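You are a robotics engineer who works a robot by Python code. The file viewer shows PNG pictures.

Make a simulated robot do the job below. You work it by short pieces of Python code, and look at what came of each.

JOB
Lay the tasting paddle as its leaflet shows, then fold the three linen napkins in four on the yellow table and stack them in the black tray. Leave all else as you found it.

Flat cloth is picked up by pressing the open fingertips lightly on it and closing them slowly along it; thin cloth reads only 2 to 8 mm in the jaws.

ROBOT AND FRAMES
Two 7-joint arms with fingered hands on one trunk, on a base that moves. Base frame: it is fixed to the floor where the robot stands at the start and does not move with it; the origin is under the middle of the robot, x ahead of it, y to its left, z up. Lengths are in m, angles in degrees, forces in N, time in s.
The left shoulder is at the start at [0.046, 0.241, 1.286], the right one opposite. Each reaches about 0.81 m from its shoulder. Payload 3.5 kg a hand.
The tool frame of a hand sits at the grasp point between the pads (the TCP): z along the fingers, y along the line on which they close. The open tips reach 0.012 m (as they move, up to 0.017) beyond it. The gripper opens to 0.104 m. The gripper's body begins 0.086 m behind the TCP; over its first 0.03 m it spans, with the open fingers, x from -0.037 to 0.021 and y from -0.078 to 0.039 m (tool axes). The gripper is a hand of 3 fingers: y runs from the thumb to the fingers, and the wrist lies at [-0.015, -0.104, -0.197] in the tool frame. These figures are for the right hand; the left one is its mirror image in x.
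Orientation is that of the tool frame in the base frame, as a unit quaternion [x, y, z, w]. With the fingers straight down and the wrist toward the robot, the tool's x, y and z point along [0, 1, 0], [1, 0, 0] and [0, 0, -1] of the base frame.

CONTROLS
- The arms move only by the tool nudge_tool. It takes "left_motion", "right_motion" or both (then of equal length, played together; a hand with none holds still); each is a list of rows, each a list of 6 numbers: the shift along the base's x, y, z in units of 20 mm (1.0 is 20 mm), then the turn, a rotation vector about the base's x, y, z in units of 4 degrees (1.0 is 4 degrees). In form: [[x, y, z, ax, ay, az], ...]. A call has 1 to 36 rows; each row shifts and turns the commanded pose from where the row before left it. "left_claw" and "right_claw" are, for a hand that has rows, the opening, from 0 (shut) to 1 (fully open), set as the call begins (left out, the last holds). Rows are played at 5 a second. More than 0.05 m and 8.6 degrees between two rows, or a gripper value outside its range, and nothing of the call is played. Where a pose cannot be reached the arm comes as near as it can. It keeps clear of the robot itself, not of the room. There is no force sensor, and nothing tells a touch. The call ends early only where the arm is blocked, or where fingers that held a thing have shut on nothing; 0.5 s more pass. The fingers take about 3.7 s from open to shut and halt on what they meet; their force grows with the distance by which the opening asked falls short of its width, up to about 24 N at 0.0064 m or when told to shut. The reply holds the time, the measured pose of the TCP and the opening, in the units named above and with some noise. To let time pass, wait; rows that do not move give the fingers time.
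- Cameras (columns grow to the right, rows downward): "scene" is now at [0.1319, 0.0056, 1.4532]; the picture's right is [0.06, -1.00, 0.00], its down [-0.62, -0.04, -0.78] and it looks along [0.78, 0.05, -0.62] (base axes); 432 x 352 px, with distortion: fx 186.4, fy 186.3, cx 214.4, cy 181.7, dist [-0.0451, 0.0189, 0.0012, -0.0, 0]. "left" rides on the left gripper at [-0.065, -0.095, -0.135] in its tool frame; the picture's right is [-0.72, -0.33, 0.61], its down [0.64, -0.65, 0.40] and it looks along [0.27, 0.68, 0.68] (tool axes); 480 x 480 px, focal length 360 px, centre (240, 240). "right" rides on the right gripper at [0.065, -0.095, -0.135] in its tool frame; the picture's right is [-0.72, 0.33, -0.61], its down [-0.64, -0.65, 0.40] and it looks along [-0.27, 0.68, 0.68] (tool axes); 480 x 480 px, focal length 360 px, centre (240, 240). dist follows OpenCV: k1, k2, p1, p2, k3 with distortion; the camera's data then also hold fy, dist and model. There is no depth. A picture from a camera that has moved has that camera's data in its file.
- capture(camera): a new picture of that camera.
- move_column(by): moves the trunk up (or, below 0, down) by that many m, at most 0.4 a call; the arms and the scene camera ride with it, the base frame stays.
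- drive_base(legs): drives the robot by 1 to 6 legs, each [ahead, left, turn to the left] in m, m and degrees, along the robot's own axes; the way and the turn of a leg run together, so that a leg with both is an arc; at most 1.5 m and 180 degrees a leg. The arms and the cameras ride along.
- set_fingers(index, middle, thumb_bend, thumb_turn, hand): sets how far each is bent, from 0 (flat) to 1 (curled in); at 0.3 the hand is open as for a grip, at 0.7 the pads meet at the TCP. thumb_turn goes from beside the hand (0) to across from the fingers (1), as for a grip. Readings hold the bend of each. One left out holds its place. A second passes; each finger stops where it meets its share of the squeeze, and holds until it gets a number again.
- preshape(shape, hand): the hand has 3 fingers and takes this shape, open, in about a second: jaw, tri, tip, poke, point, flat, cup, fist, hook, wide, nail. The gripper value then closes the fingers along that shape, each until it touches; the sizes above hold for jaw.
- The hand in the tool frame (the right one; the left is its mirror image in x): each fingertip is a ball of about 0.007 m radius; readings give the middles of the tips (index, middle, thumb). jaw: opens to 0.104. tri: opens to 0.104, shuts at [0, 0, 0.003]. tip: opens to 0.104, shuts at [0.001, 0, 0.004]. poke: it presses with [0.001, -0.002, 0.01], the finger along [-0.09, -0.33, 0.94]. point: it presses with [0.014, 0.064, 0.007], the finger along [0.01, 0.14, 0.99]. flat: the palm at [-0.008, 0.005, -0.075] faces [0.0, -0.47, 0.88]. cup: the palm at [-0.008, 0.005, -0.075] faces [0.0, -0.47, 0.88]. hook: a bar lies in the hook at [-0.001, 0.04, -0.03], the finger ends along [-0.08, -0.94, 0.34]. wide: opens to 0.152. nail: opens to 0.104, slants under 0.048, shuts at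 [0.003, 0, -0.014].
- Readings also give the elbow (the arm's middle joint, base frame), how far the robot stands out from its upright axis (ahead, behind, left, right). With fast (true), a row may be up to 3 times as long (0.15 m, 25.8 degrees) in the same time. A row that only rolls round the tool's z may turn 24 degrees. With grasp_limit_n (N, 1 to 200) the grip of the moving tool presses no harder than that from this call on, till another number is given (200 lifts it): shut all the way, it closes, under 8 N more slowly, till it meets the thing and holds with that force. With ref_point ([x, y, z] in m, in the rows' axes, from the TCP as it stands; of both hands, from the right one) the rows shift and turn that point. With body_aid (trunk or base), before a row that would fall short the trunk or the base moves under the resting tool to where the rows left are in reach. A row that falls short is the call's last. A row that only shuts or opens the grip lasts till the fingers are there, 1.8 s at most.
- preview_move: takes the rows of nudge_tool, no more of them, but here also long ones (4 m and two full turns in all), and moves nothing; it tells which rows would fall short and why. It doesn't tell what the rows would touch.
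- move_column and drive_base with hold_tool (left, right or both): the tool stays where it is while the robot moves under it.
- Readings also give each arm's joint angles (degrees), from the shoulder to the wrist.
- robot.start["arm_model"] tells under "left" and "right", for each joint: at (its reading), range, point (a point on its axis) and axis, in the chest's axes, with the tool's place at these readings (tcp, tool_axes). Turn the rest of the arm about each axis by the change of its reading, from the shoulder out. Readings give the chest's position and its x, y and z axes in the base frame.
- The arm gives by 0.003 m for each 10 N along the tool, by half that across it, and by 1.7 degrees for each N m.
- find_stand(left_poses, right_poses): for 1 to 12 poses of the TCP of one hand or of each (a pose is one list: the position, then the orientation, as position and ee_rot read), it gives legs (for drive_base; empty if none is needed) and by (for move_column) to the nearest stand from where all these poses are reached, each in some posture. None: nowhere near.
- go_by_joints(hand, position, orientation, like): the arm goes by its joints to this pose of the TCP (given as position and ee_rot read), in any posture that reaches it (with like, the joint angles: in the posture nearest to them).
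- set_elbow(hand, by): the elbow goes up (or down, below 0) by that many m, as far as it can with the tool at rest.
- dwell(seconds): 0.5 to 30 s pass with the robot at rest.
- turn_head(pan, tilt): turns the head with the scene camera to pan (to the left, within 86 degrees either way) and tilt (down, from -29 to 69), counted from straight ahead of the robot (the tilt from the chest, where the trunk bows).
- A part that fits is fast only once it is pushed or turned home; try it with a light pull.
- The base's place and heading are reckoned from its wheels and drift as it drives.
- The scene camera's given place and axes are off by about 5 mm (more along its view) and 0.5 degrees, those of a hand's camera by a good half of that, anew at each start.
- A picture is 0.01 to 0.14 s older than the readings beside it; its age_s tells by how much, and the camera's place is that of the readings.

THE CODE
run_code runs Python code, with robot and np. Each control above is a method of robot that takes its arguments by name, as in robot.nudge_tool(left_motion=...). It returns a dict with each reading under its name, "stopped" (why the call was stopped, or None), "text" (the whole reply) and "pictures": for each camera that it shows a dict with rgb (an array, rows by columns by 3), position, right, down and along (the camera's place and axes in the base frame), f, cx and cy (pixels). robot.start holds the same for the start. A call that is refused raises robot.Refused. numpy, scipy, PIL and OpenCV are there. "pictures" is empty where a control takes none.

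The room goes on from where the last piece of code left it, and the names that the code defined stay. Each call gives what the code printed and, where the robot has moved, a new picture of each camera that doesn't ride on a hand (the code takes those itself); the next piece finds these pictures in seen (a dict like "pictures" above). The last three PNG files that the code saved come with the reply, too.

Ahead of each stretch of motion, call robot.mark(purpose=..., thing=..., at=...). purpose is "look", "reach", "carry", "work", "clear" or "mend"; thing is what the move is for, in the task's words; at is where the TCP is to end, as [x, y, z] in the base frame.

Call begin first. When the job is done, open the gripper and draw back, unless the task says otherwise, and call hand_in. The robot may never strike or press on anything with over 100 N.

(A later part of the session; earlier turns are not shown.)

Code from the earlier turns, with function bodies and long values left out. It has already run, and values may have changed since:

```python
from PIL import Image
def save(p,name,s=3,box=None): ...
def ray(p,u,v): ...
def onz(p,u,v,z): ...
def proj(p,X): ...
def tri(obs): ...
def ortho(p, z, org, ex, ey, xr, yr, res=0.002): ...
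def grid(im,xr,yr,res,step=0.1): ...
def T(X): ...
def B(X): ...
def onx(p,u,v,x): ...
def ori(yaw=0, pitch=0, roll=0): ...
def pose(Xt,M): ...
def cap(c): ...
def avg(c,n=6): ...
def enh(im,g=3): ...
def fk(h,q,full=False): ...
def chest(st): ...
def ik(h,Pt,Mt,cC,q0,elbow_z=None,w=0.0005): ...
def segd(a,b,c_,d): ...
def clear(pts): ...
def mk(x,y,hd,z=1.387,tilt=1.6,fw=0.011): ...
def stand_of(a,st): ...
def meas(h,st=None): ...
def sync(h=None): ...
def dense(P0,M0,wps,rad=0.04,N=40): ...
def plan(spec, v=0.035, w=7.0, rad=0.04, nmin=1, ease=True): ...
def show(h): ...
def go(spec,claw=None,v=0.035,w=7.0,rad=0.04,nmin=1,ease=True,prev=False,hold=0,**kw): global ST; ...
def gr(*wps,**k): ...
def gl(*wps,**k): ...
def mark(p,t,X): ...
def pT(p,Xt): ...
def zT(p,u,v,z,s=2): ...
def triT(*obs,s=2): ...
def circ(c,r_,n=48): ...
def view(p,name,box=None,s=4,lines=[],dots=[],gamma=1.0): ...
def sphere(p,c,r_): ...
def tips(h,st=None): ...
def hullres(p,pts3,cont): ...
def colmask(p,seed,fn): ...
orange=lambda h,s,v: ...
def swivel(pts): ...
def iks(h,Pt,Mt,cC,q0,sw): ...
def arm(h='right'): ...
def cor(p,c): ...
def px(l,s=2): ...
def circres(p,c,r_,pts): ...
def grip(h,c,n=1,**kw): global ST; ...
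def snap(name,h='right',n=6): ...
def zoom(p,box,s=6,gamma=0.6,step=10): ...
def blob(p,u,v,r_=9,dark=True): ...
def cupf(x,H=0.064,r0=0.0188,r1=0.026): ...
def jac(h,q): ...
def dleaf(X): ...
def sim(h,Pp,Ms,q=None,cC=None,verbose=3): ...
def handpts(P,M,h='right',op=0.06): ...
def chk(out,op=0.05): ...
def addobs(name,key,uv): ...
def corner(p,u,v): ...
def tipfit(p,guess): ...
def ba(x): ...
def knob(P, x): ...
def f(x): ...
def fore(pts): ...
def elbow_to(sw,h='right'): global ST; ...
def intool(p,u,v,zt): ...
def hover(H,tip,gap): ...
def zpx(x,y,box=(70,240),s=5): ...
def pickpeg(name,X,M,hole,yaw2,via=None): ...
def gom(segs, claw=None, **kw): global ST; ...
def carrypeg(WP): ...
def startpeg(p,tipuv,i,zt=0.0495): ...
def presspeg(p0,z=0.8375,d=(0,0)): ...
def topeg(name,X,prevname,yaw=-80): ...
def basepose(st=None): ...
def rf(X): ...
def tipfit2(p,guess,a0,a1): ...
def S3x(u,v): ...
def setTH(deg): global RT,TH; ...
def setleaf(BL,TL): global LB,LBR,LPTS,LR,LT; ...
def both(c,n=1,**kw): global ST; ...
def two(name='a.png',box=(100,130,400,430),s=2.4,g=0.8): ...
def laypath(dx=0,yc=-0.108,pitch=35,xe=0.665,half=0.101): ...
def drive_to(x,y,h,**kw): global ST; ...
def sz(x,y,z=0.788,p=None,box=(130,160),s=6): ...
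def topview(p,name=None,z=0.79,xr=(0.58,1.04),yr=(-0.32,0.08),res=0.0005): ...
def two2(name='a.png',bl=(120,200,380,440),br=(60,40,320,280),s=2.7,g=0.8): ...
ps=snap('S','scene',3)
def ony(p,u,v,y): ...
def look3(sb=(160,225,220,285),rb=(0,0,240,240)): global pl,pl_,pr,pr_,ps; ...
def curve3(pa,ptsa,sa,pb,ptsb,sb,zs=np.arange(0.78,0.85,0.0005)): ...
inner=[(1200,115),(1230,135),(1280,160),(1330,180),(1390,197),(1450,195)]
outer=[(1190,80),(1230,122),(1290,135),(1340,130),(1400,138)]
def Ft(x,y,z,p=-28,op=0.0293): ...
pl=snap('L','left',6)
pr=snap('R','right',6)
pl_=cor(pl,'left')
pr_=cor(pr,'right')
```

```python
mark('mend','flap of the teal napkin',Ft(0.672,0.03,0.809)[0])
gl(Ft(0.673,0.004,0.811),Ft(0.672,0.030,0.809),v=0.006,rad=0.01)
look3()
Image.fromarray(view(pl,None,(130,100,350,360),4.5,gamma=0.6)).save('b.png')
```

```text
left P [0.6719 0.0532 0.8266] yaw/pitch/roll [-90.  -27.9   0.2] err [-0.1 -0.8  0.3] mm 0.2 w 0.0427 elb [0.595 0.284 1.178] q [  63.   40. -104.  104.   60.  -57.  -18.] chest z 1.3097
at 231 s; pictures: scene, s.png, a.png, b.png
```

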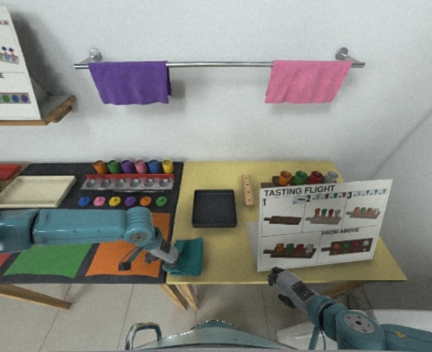

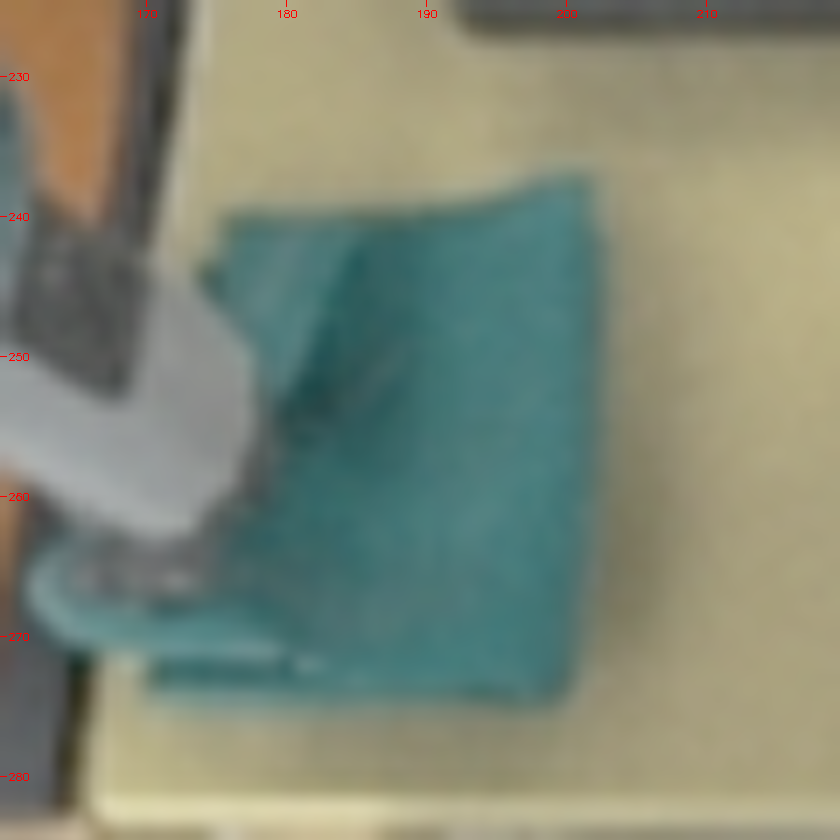

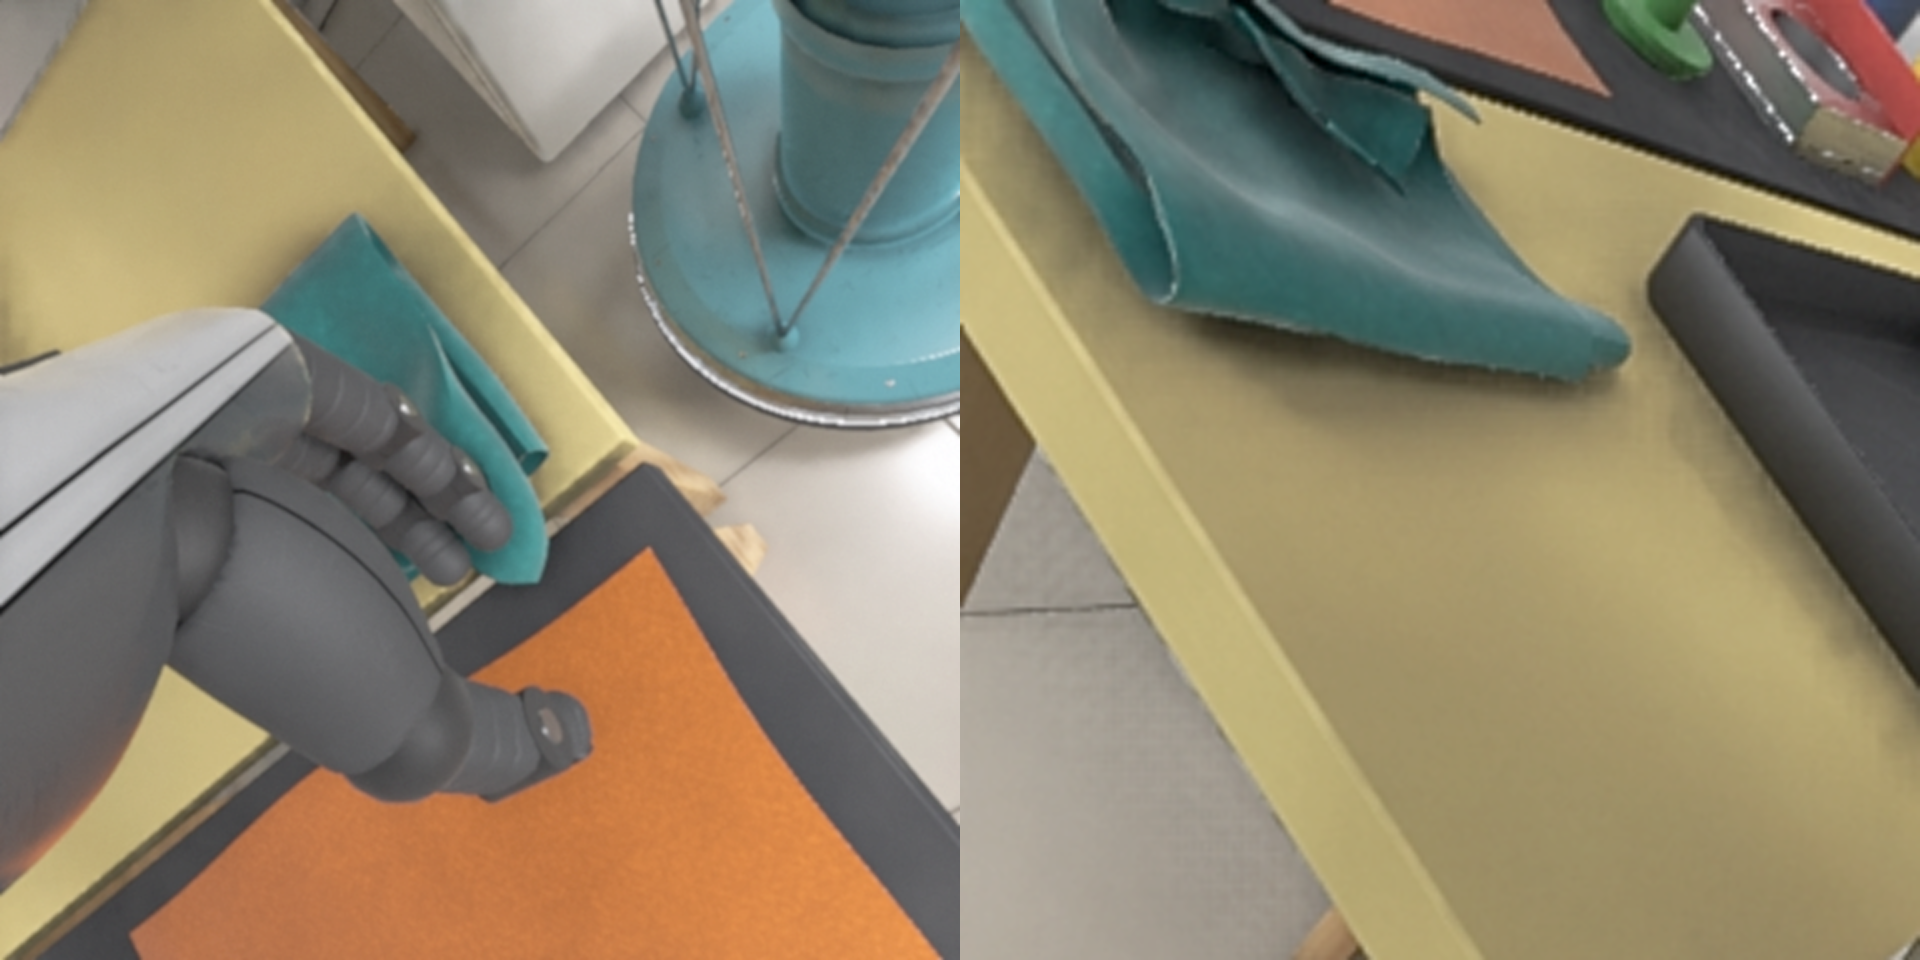

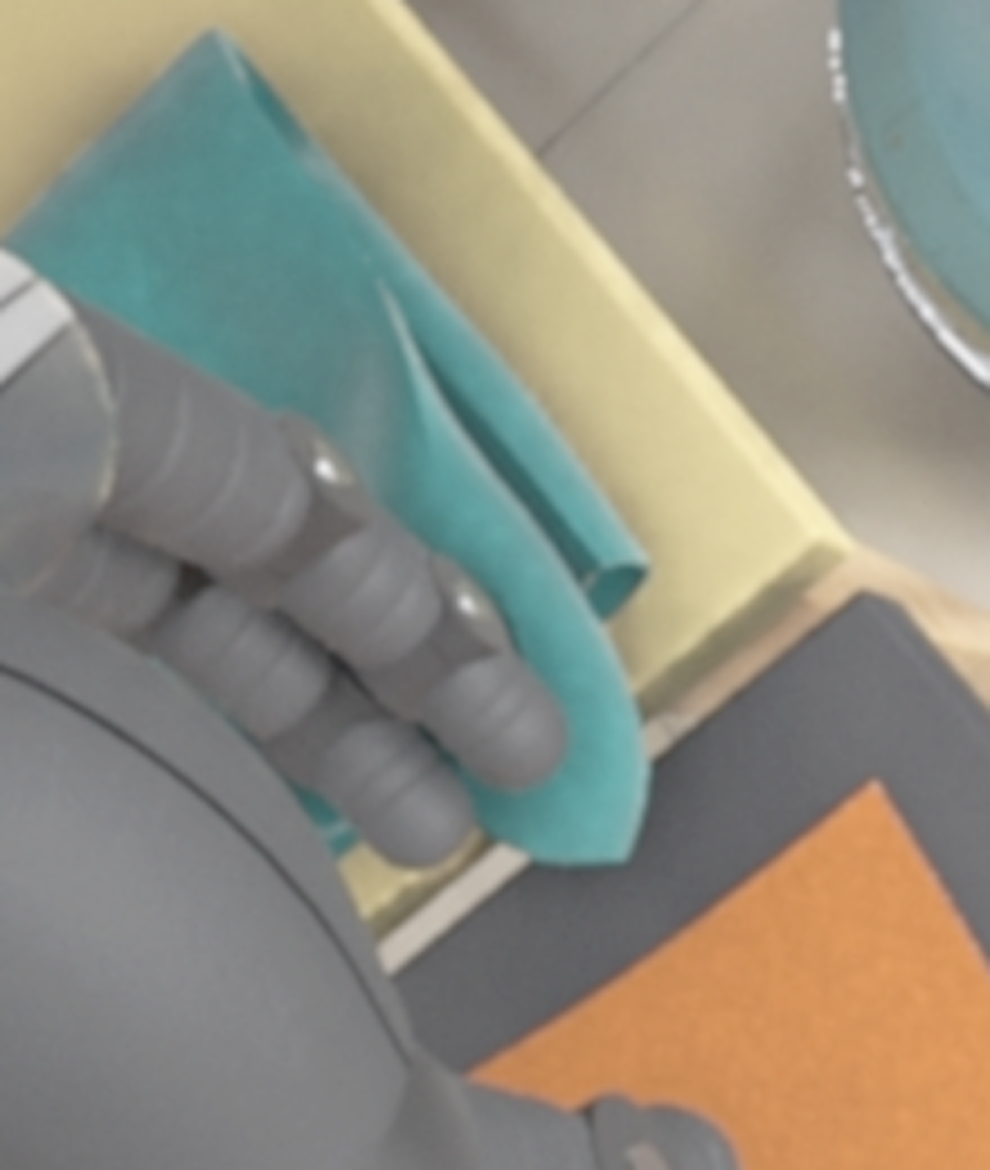

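```python
mark('mend','rear corner of the teal flap',Ft(0.735,-0.052,0.825)[0])
gl(Ft(0.676,0.028,0.835),Ft(0.715,-0.02,0.845),Ft(0.735,-0.052,0.828),v=0.018,rad=0.015)
look3()
Image.fromarray(view(pl,None,(200,130,480,480),3.5,gamma=0.6)).save('b.png')
```

```text
left P [ 0.7347 -0.0283  0.8451] yaw/pitch/roll [-90.  -27.9   0.2] err [-0.3 -0.3 -0.2] mm 0.2 w 0.0427 elb [0.636 0.205 1.173] q [ 66.  24. -98.  87.  68. -62. -21.] chest z 1.3097
at 233 s; pictures: scene, s.png, a.png, b.png
```

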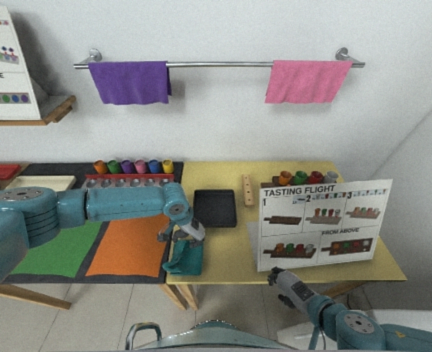

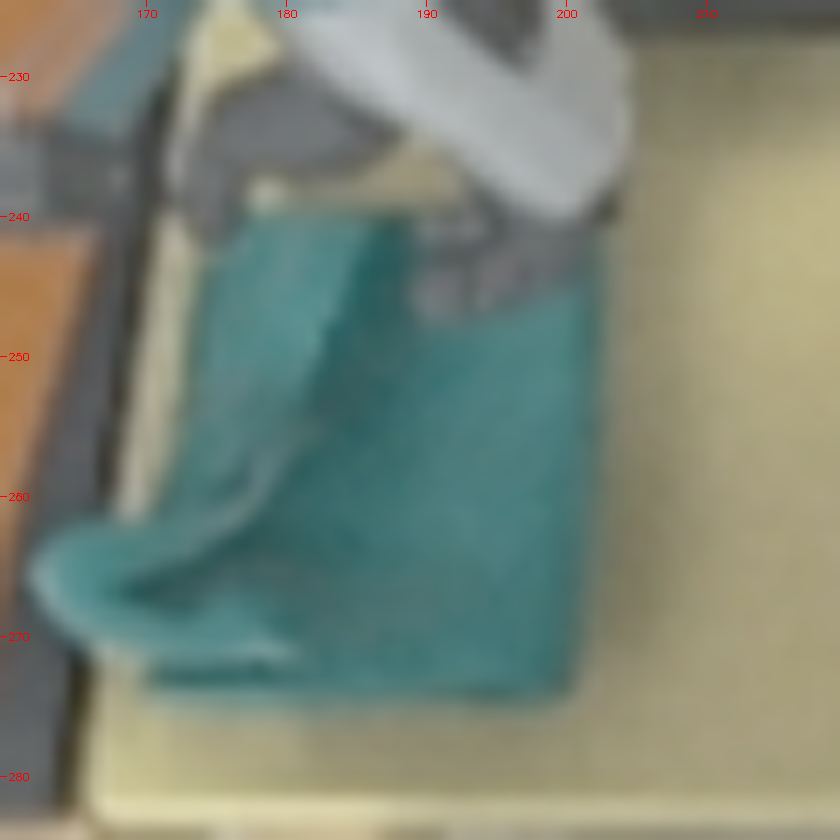

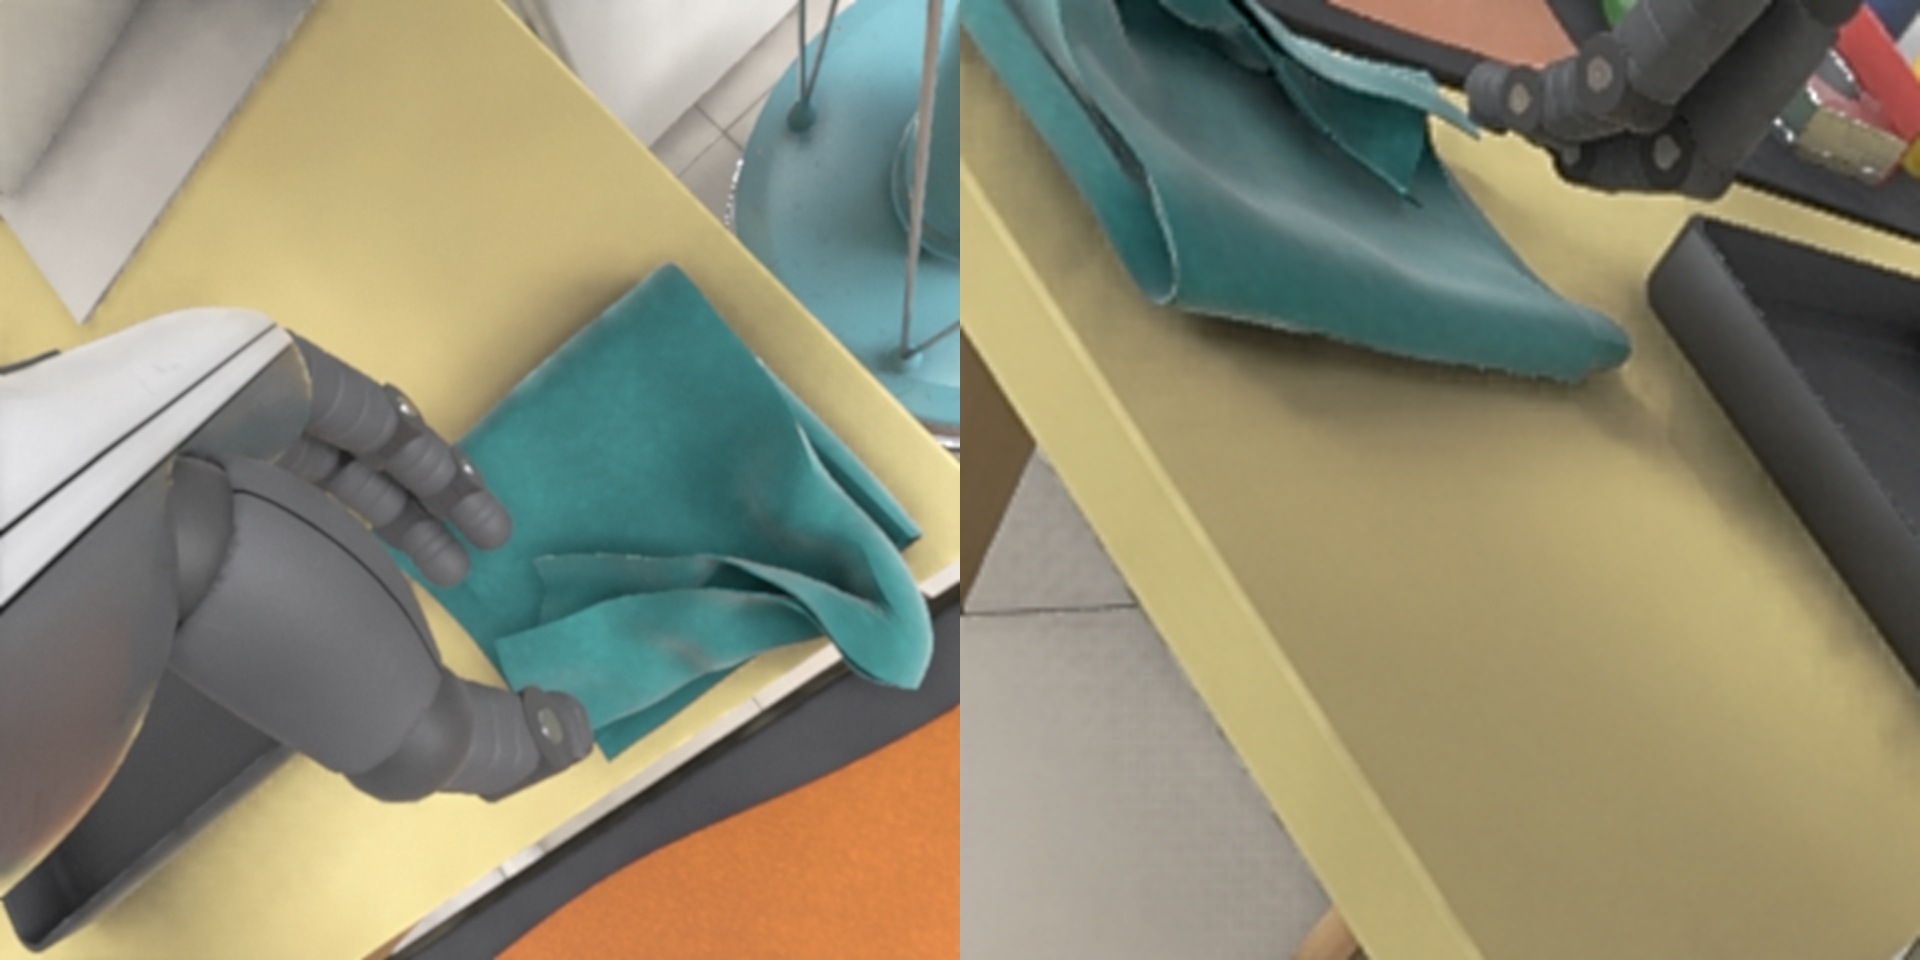

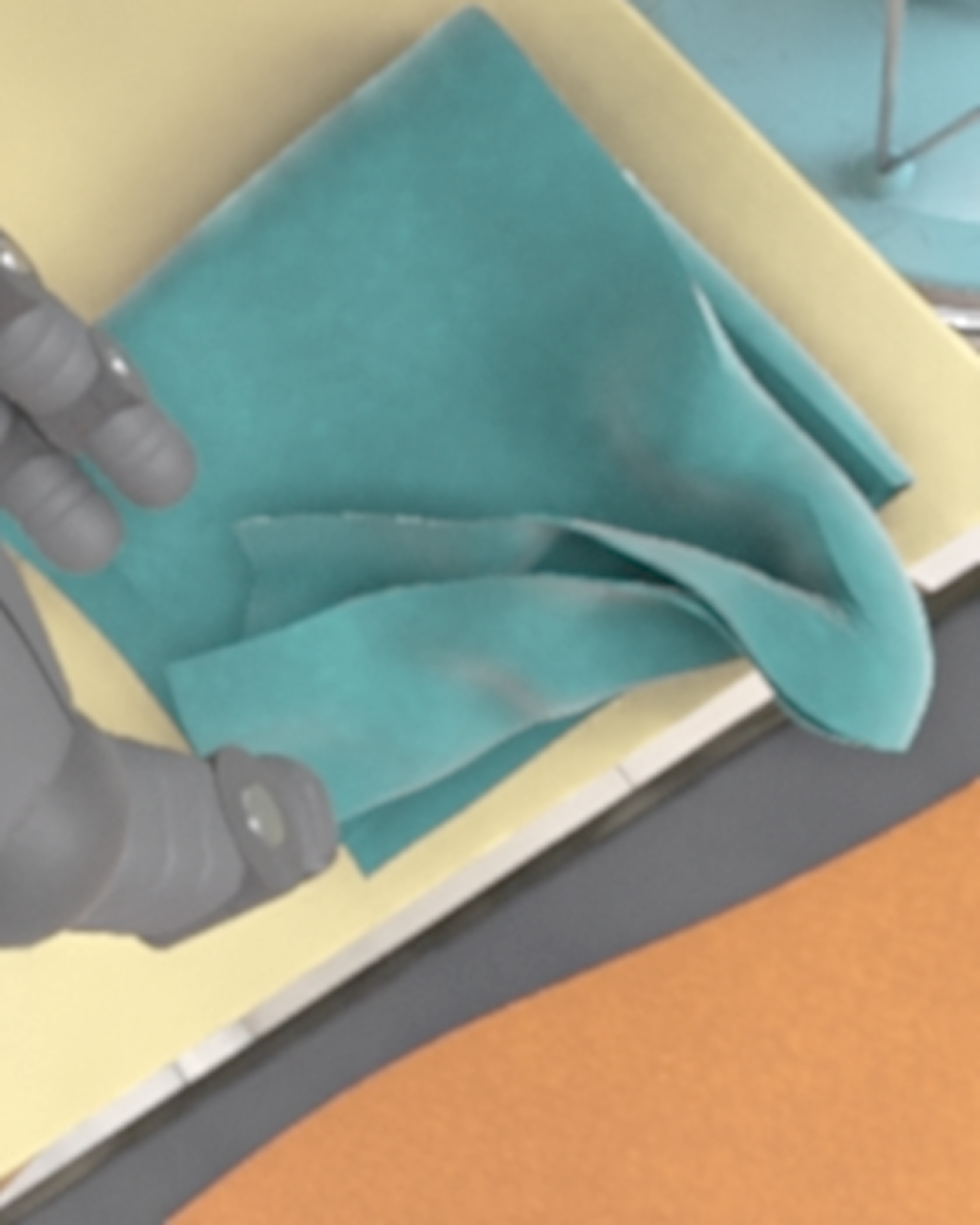

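```python
inner=[(1160,15),(1200,45),(1240,68),(1275,75),(1300,105),(1350,152),(1415,203)];outer=[(1240,10),(1280,45),(1310,70),(1350,85),(1400,100),(1440,115),(1478,133)]
print('inner');curve3(pl_,[(538,560),(600,555),(660,558),(700,557),(730,557),(770,566)],2,pr_,[(u-960,v) for u,v in inner],4)
print('outer');curve3(pl_,[(498,643),(560,620),(620,597),(690,589),(740,591)],2,pr_,[(u-960,v) for u,v in outer],4)
print(zT(pl_,918,688,0.80),zT(pl_,600,728,0.795),zT(pl_,740,662,0.80))
```

```text
inner
(538, 560) [ 0.7353 -0.042   0.791 ] 0.4
(600, 555) [ 0.7179 -0.0307  0.794 ] 0.2
(660, 558) [ 0.7037 -0.0189  0.799 ] 0.1
(700, 557) [ 0.6952 -0.0126  0.7955] 0.1
(730, 557) [ 0.6889 -0.0077  0.7955] 0.1
(770, 566) [0.6824 0.0006 0.793 ] 7.1
outer
(498, 643) [ 0.7565 -0.0281  0.8055] 0.1
(560, 620) [ 0.737  -0.0222  0.804 ] 0.1
(620, 597) [ 0.7193 -0.0171  0.8015] 0.2
(690, 589) [ 0.702  -0.0073  0.8035] 0.1
(740, 591) [0.6923 0.0009 0.8   ] 14.6
[0.6743 0.0439 0.8   ] [0.75   0.0088 0.795 ] [0.7045 0.0155 0.8   ]
at 233 s; pictures: none, as the robot has not moved
```

```python
mark('mend','rear corner of the teal flap',Ft(0.735,0.036,0.803)[0])
gom([({'left':[Ft(0.718,-0.056,0.808),Ft(0.712,-0.050,0.7945)]},dict(v=0.012,rad=0.01)),
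     ({'left':[Ft(0.716,-0.02,0.794),Ft(0.724,0.005,0.798),Ft(0.735,0.036,0.803)]},dict(v=0.0065,rad=0.01))])
look3()
Image.fromarray(view(pl,None,(130,100,400,400),4,gamma=0.6)).save('b.png')
```

```text
left P [0.7351 0.0593 0.8202] yaw/pitch/roll [-90.  -27.9   0.2] err [ 0.1 -0.7 -0.1] mm 0.2 w 0.0427 elb [0.609 0.262 1.177] q [  64.   35. -100.   88.   70.  -56.  -31.] chest z 1.31
at 238 s; pictures: scene, s.png, a.png, b.png
```

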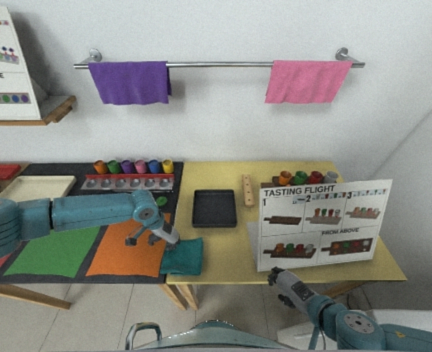

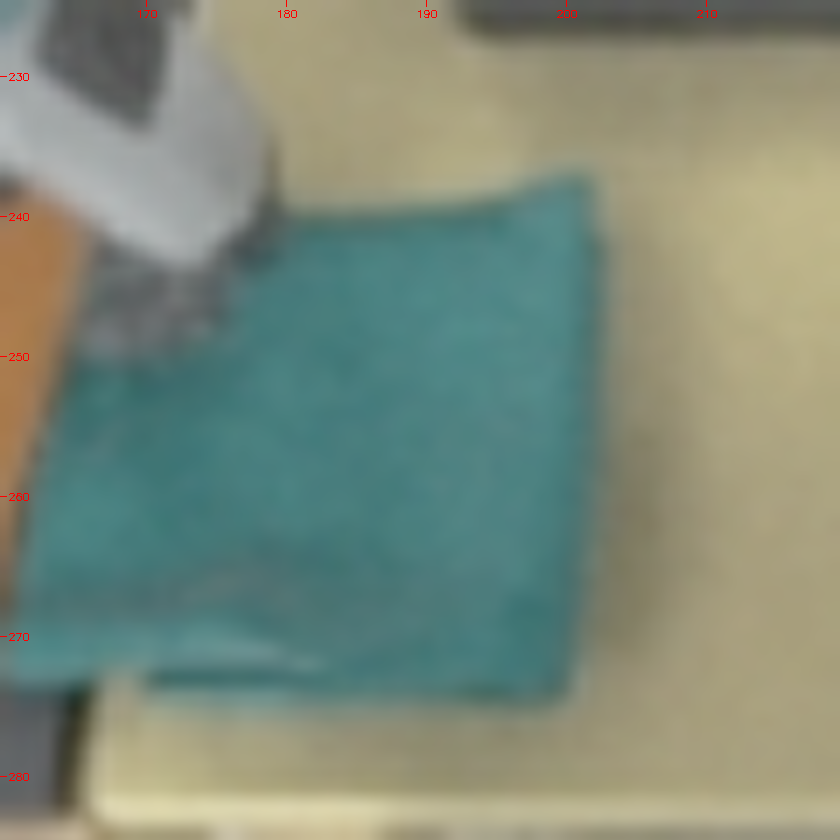

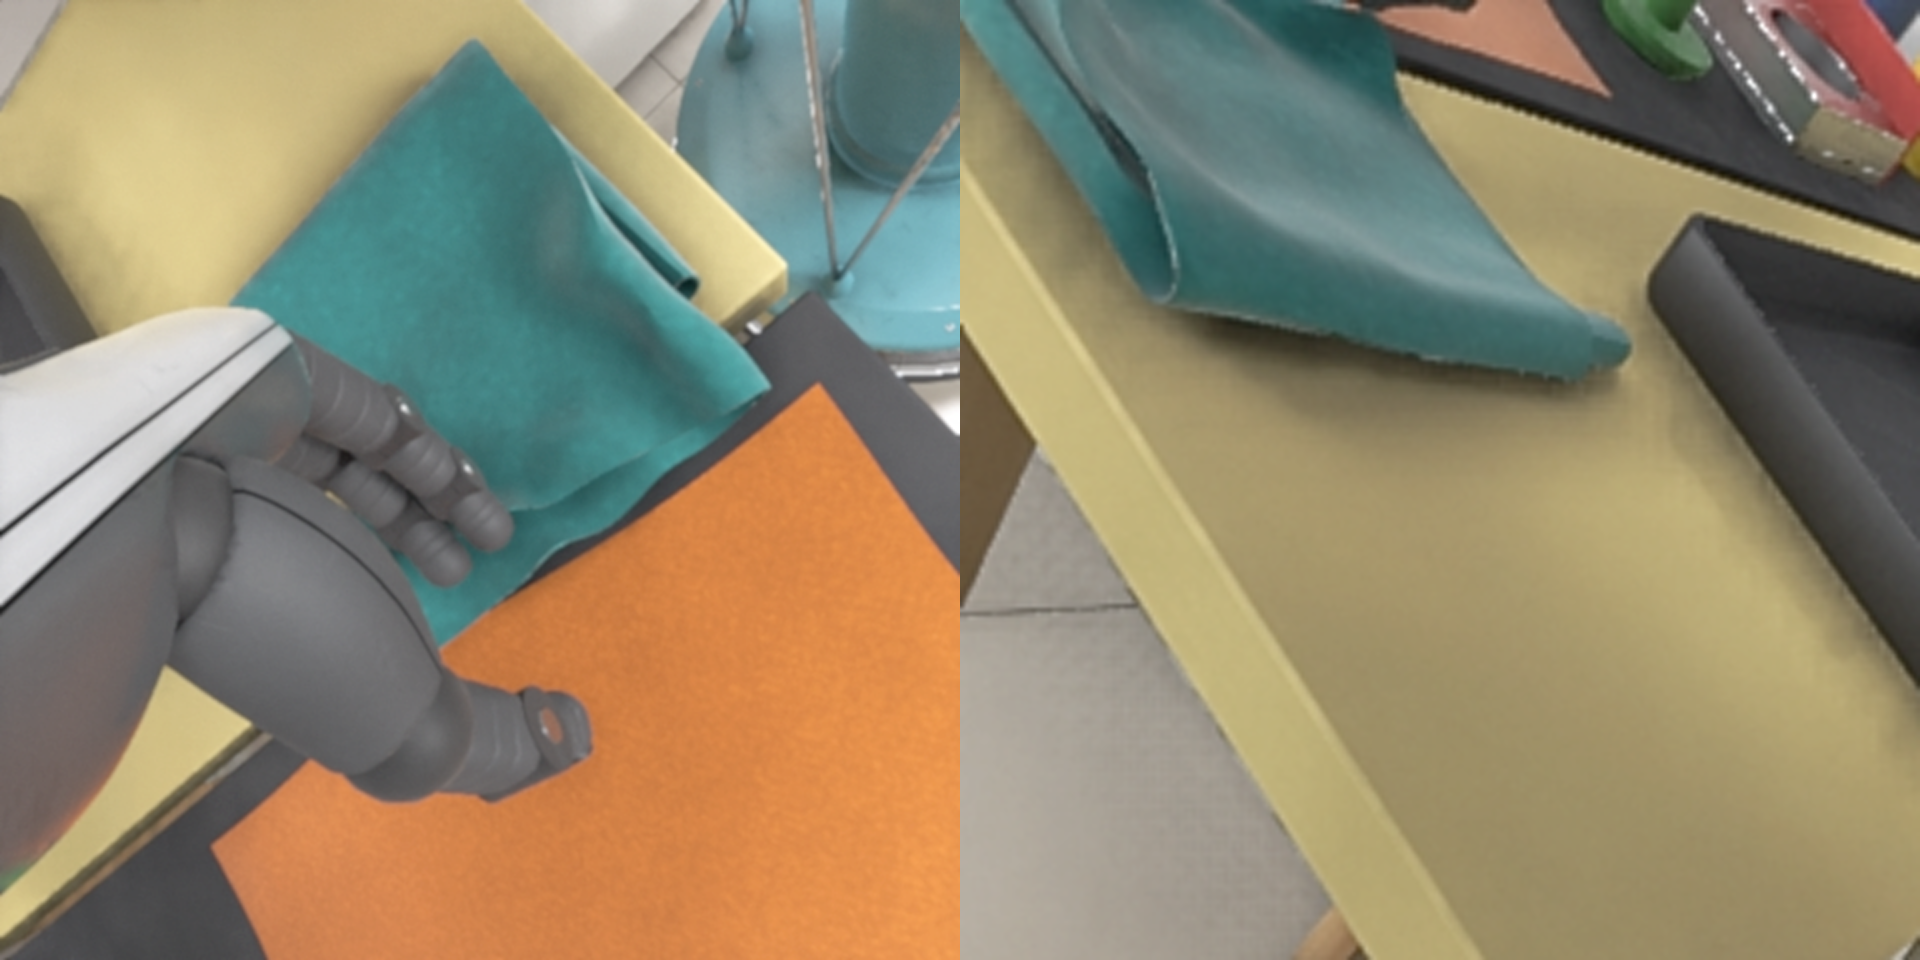

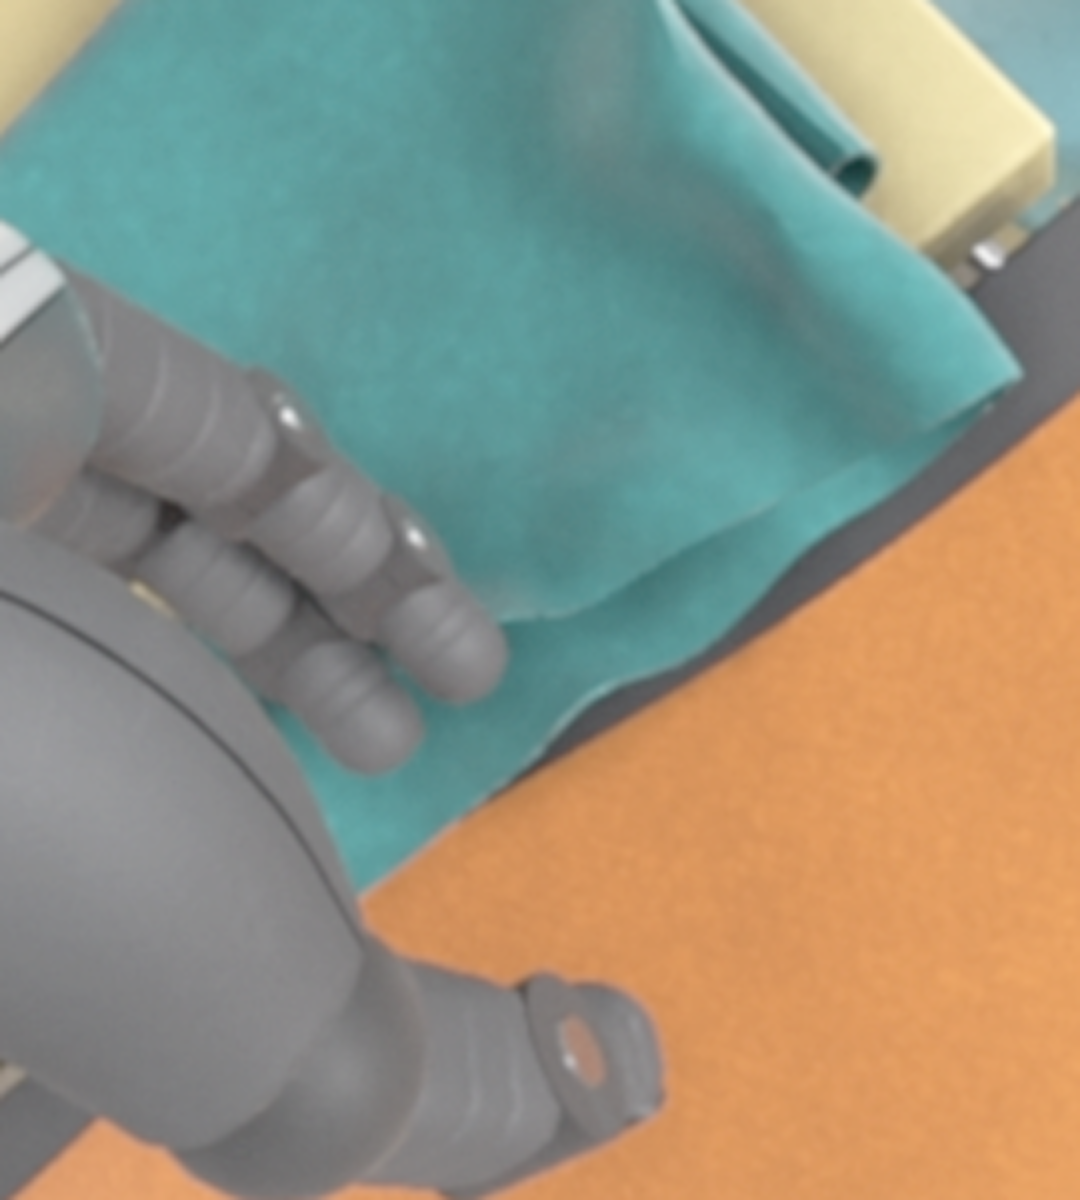

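```python
mark('mend','top half of the teal napkin',Ft(0.695,-0.025,0.815,-14)[0])
gl(Ft(0.738,0.058,0.808),Ft(0.73,0.055,0.84,-24),Ft(0.70,-0.015,0.84,-16),Ft(0.695,-0.025,0.815,-14),v=0.018,rad=0.012)
look3(sb=(155,225,215,285))
topview(ps,'t.png',z=0.79,xr=(0.60,0.85),yr=(-0.2,0.12),res=0.0003);
```

```text
left P [0.6946 0.0012 0.8257] yaw/pitch/roll [-90.  -13.8  -0. ] err [-0.4 -1.3 -0.3] mm 0.2 w 0.0427 elb [0.592 0.277 1.165] q [ 60.  39. -98.  98.  70. -46. -29.] chest z 1.309
at 240 s; pictures: scene, s.png, a.png, t.png
```

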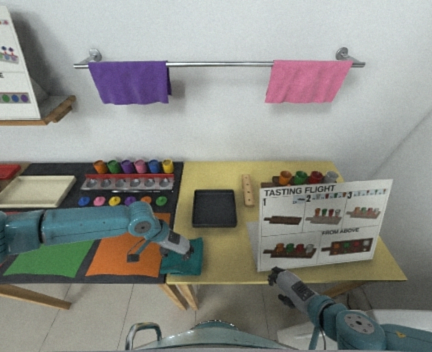

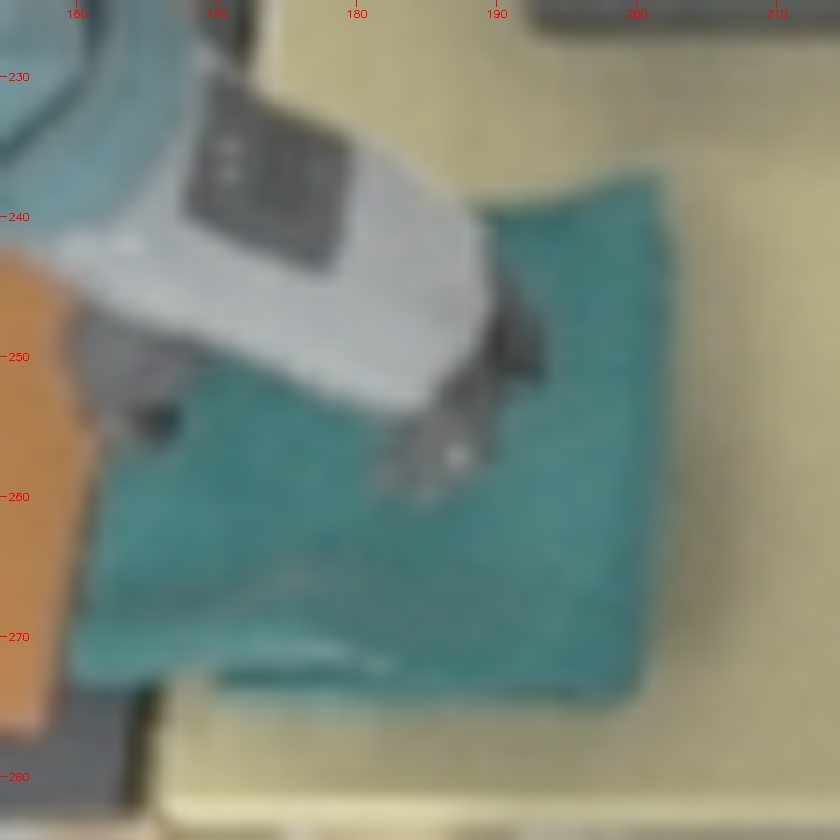

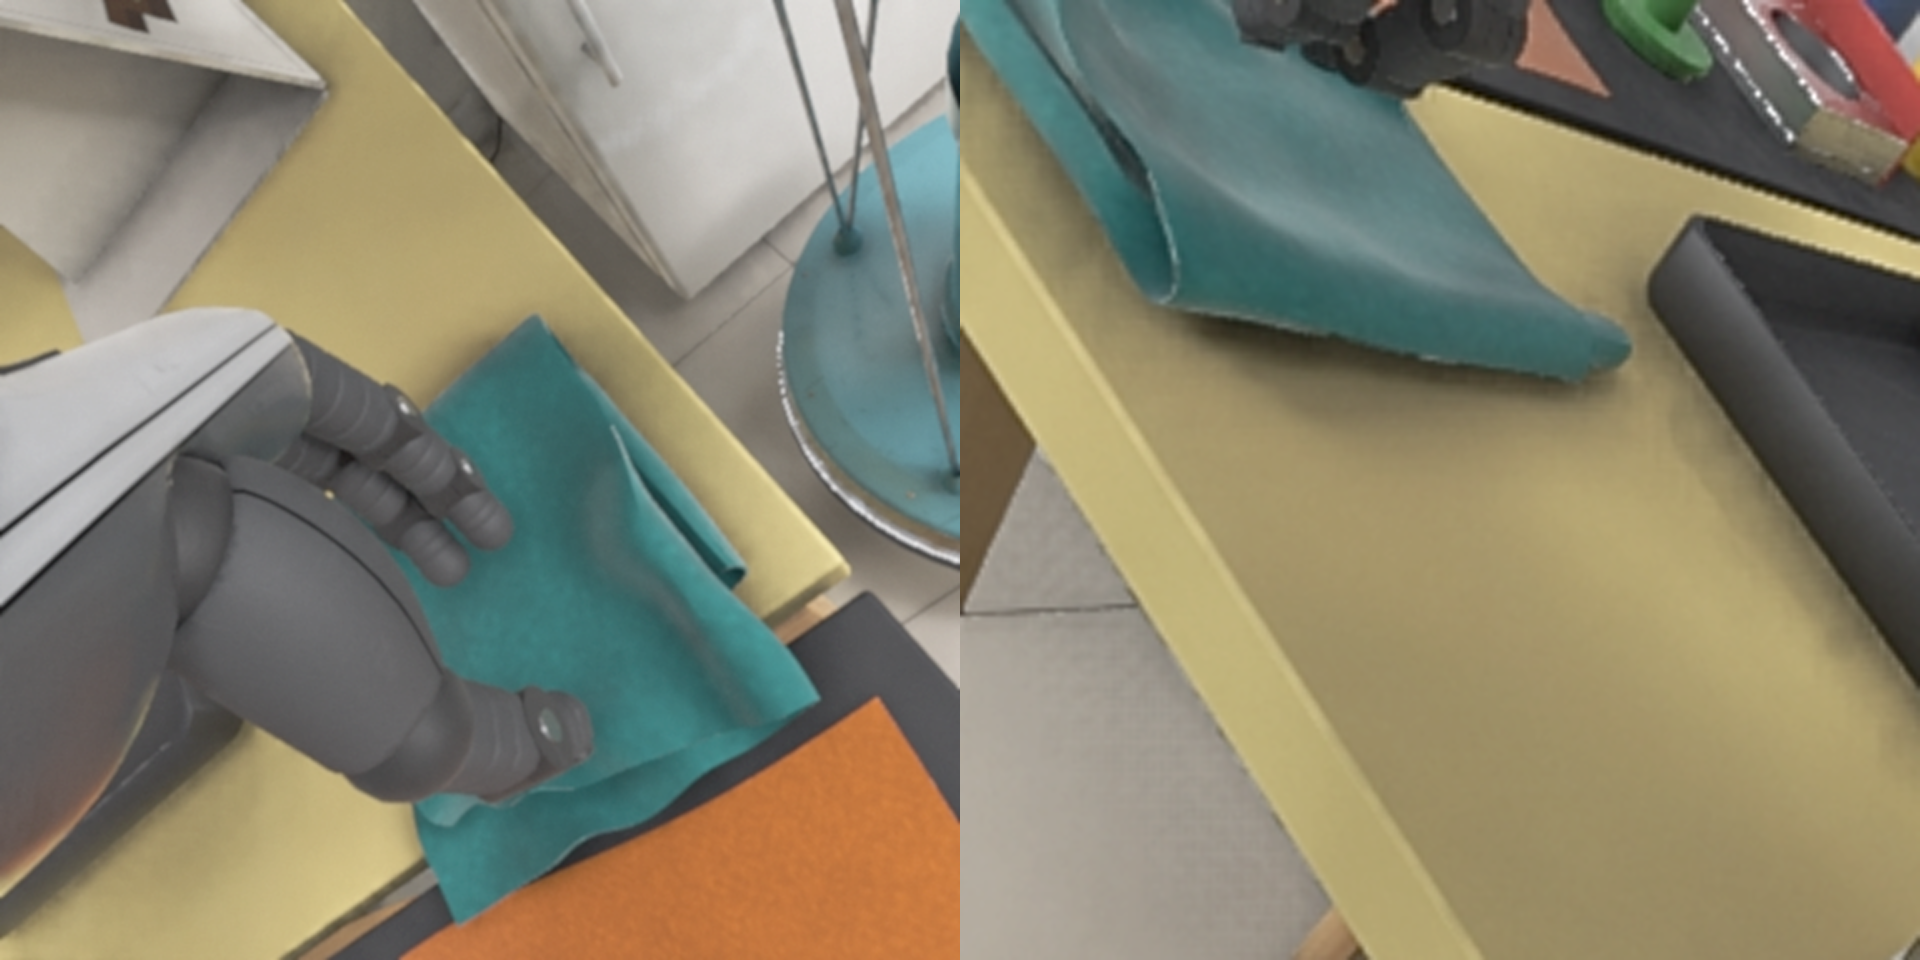

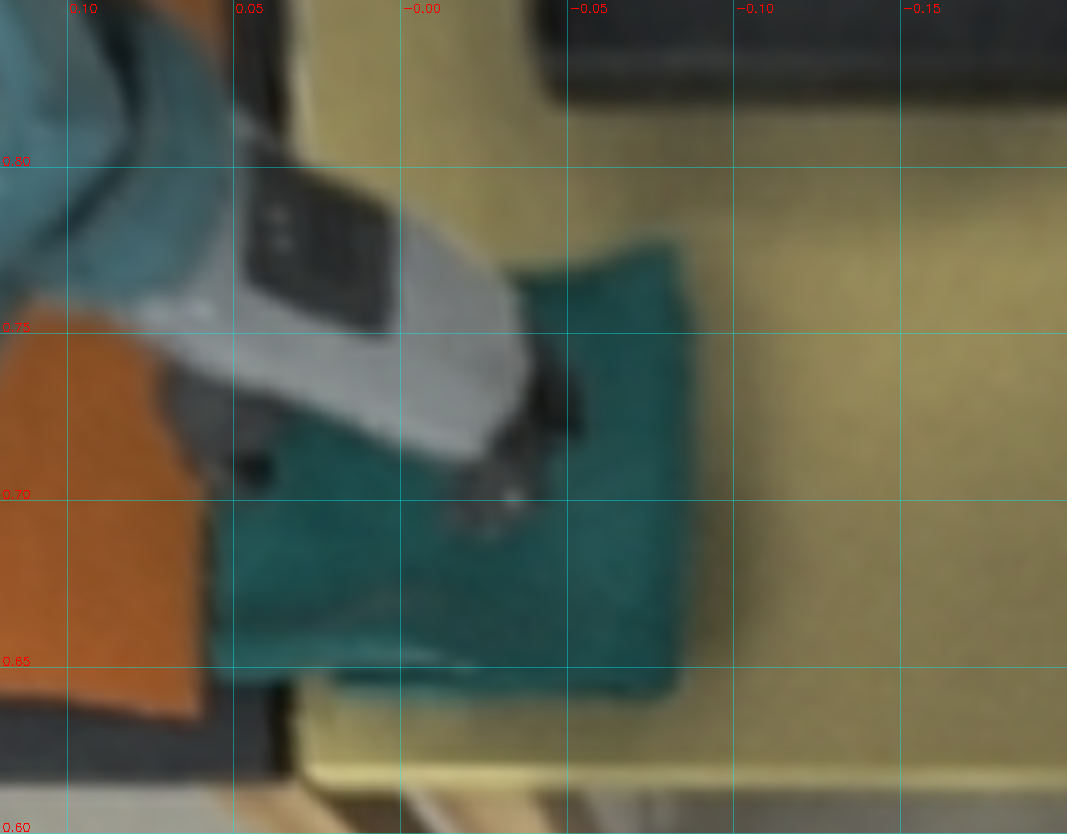

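```python
mark('mend','top half of the teal napkin',Ft(0.695,-0.045,0.792,-14)[0])
gom([({'left':[Ft(0.695,-0.022,0.792,-14)]},dict(v=0.008)),
     ({'left':[Ft(0.695,-0.044,0.792,-14)]},dict(v=0.005))])
look3(sb=(155,225,215,285))
Image.fromarray(view(pl,None,(180,130,480,480),3.5,gamma=0.6)).save('b.png')
```

```text
left P [ 0.6948 -0.0176  0.8027] yaw/pitch/roll [-90. -14.  -0.] err [-0.2 -1.1 -0.3] mm 0.1 w 0.0427 elb [0.598 0.256 1.152] q [ 58.  34. -99.  92.  69. -44. -29.] chest z 1.3091
at 243 s; pictures: scene, s.png, a.png, b.png
```

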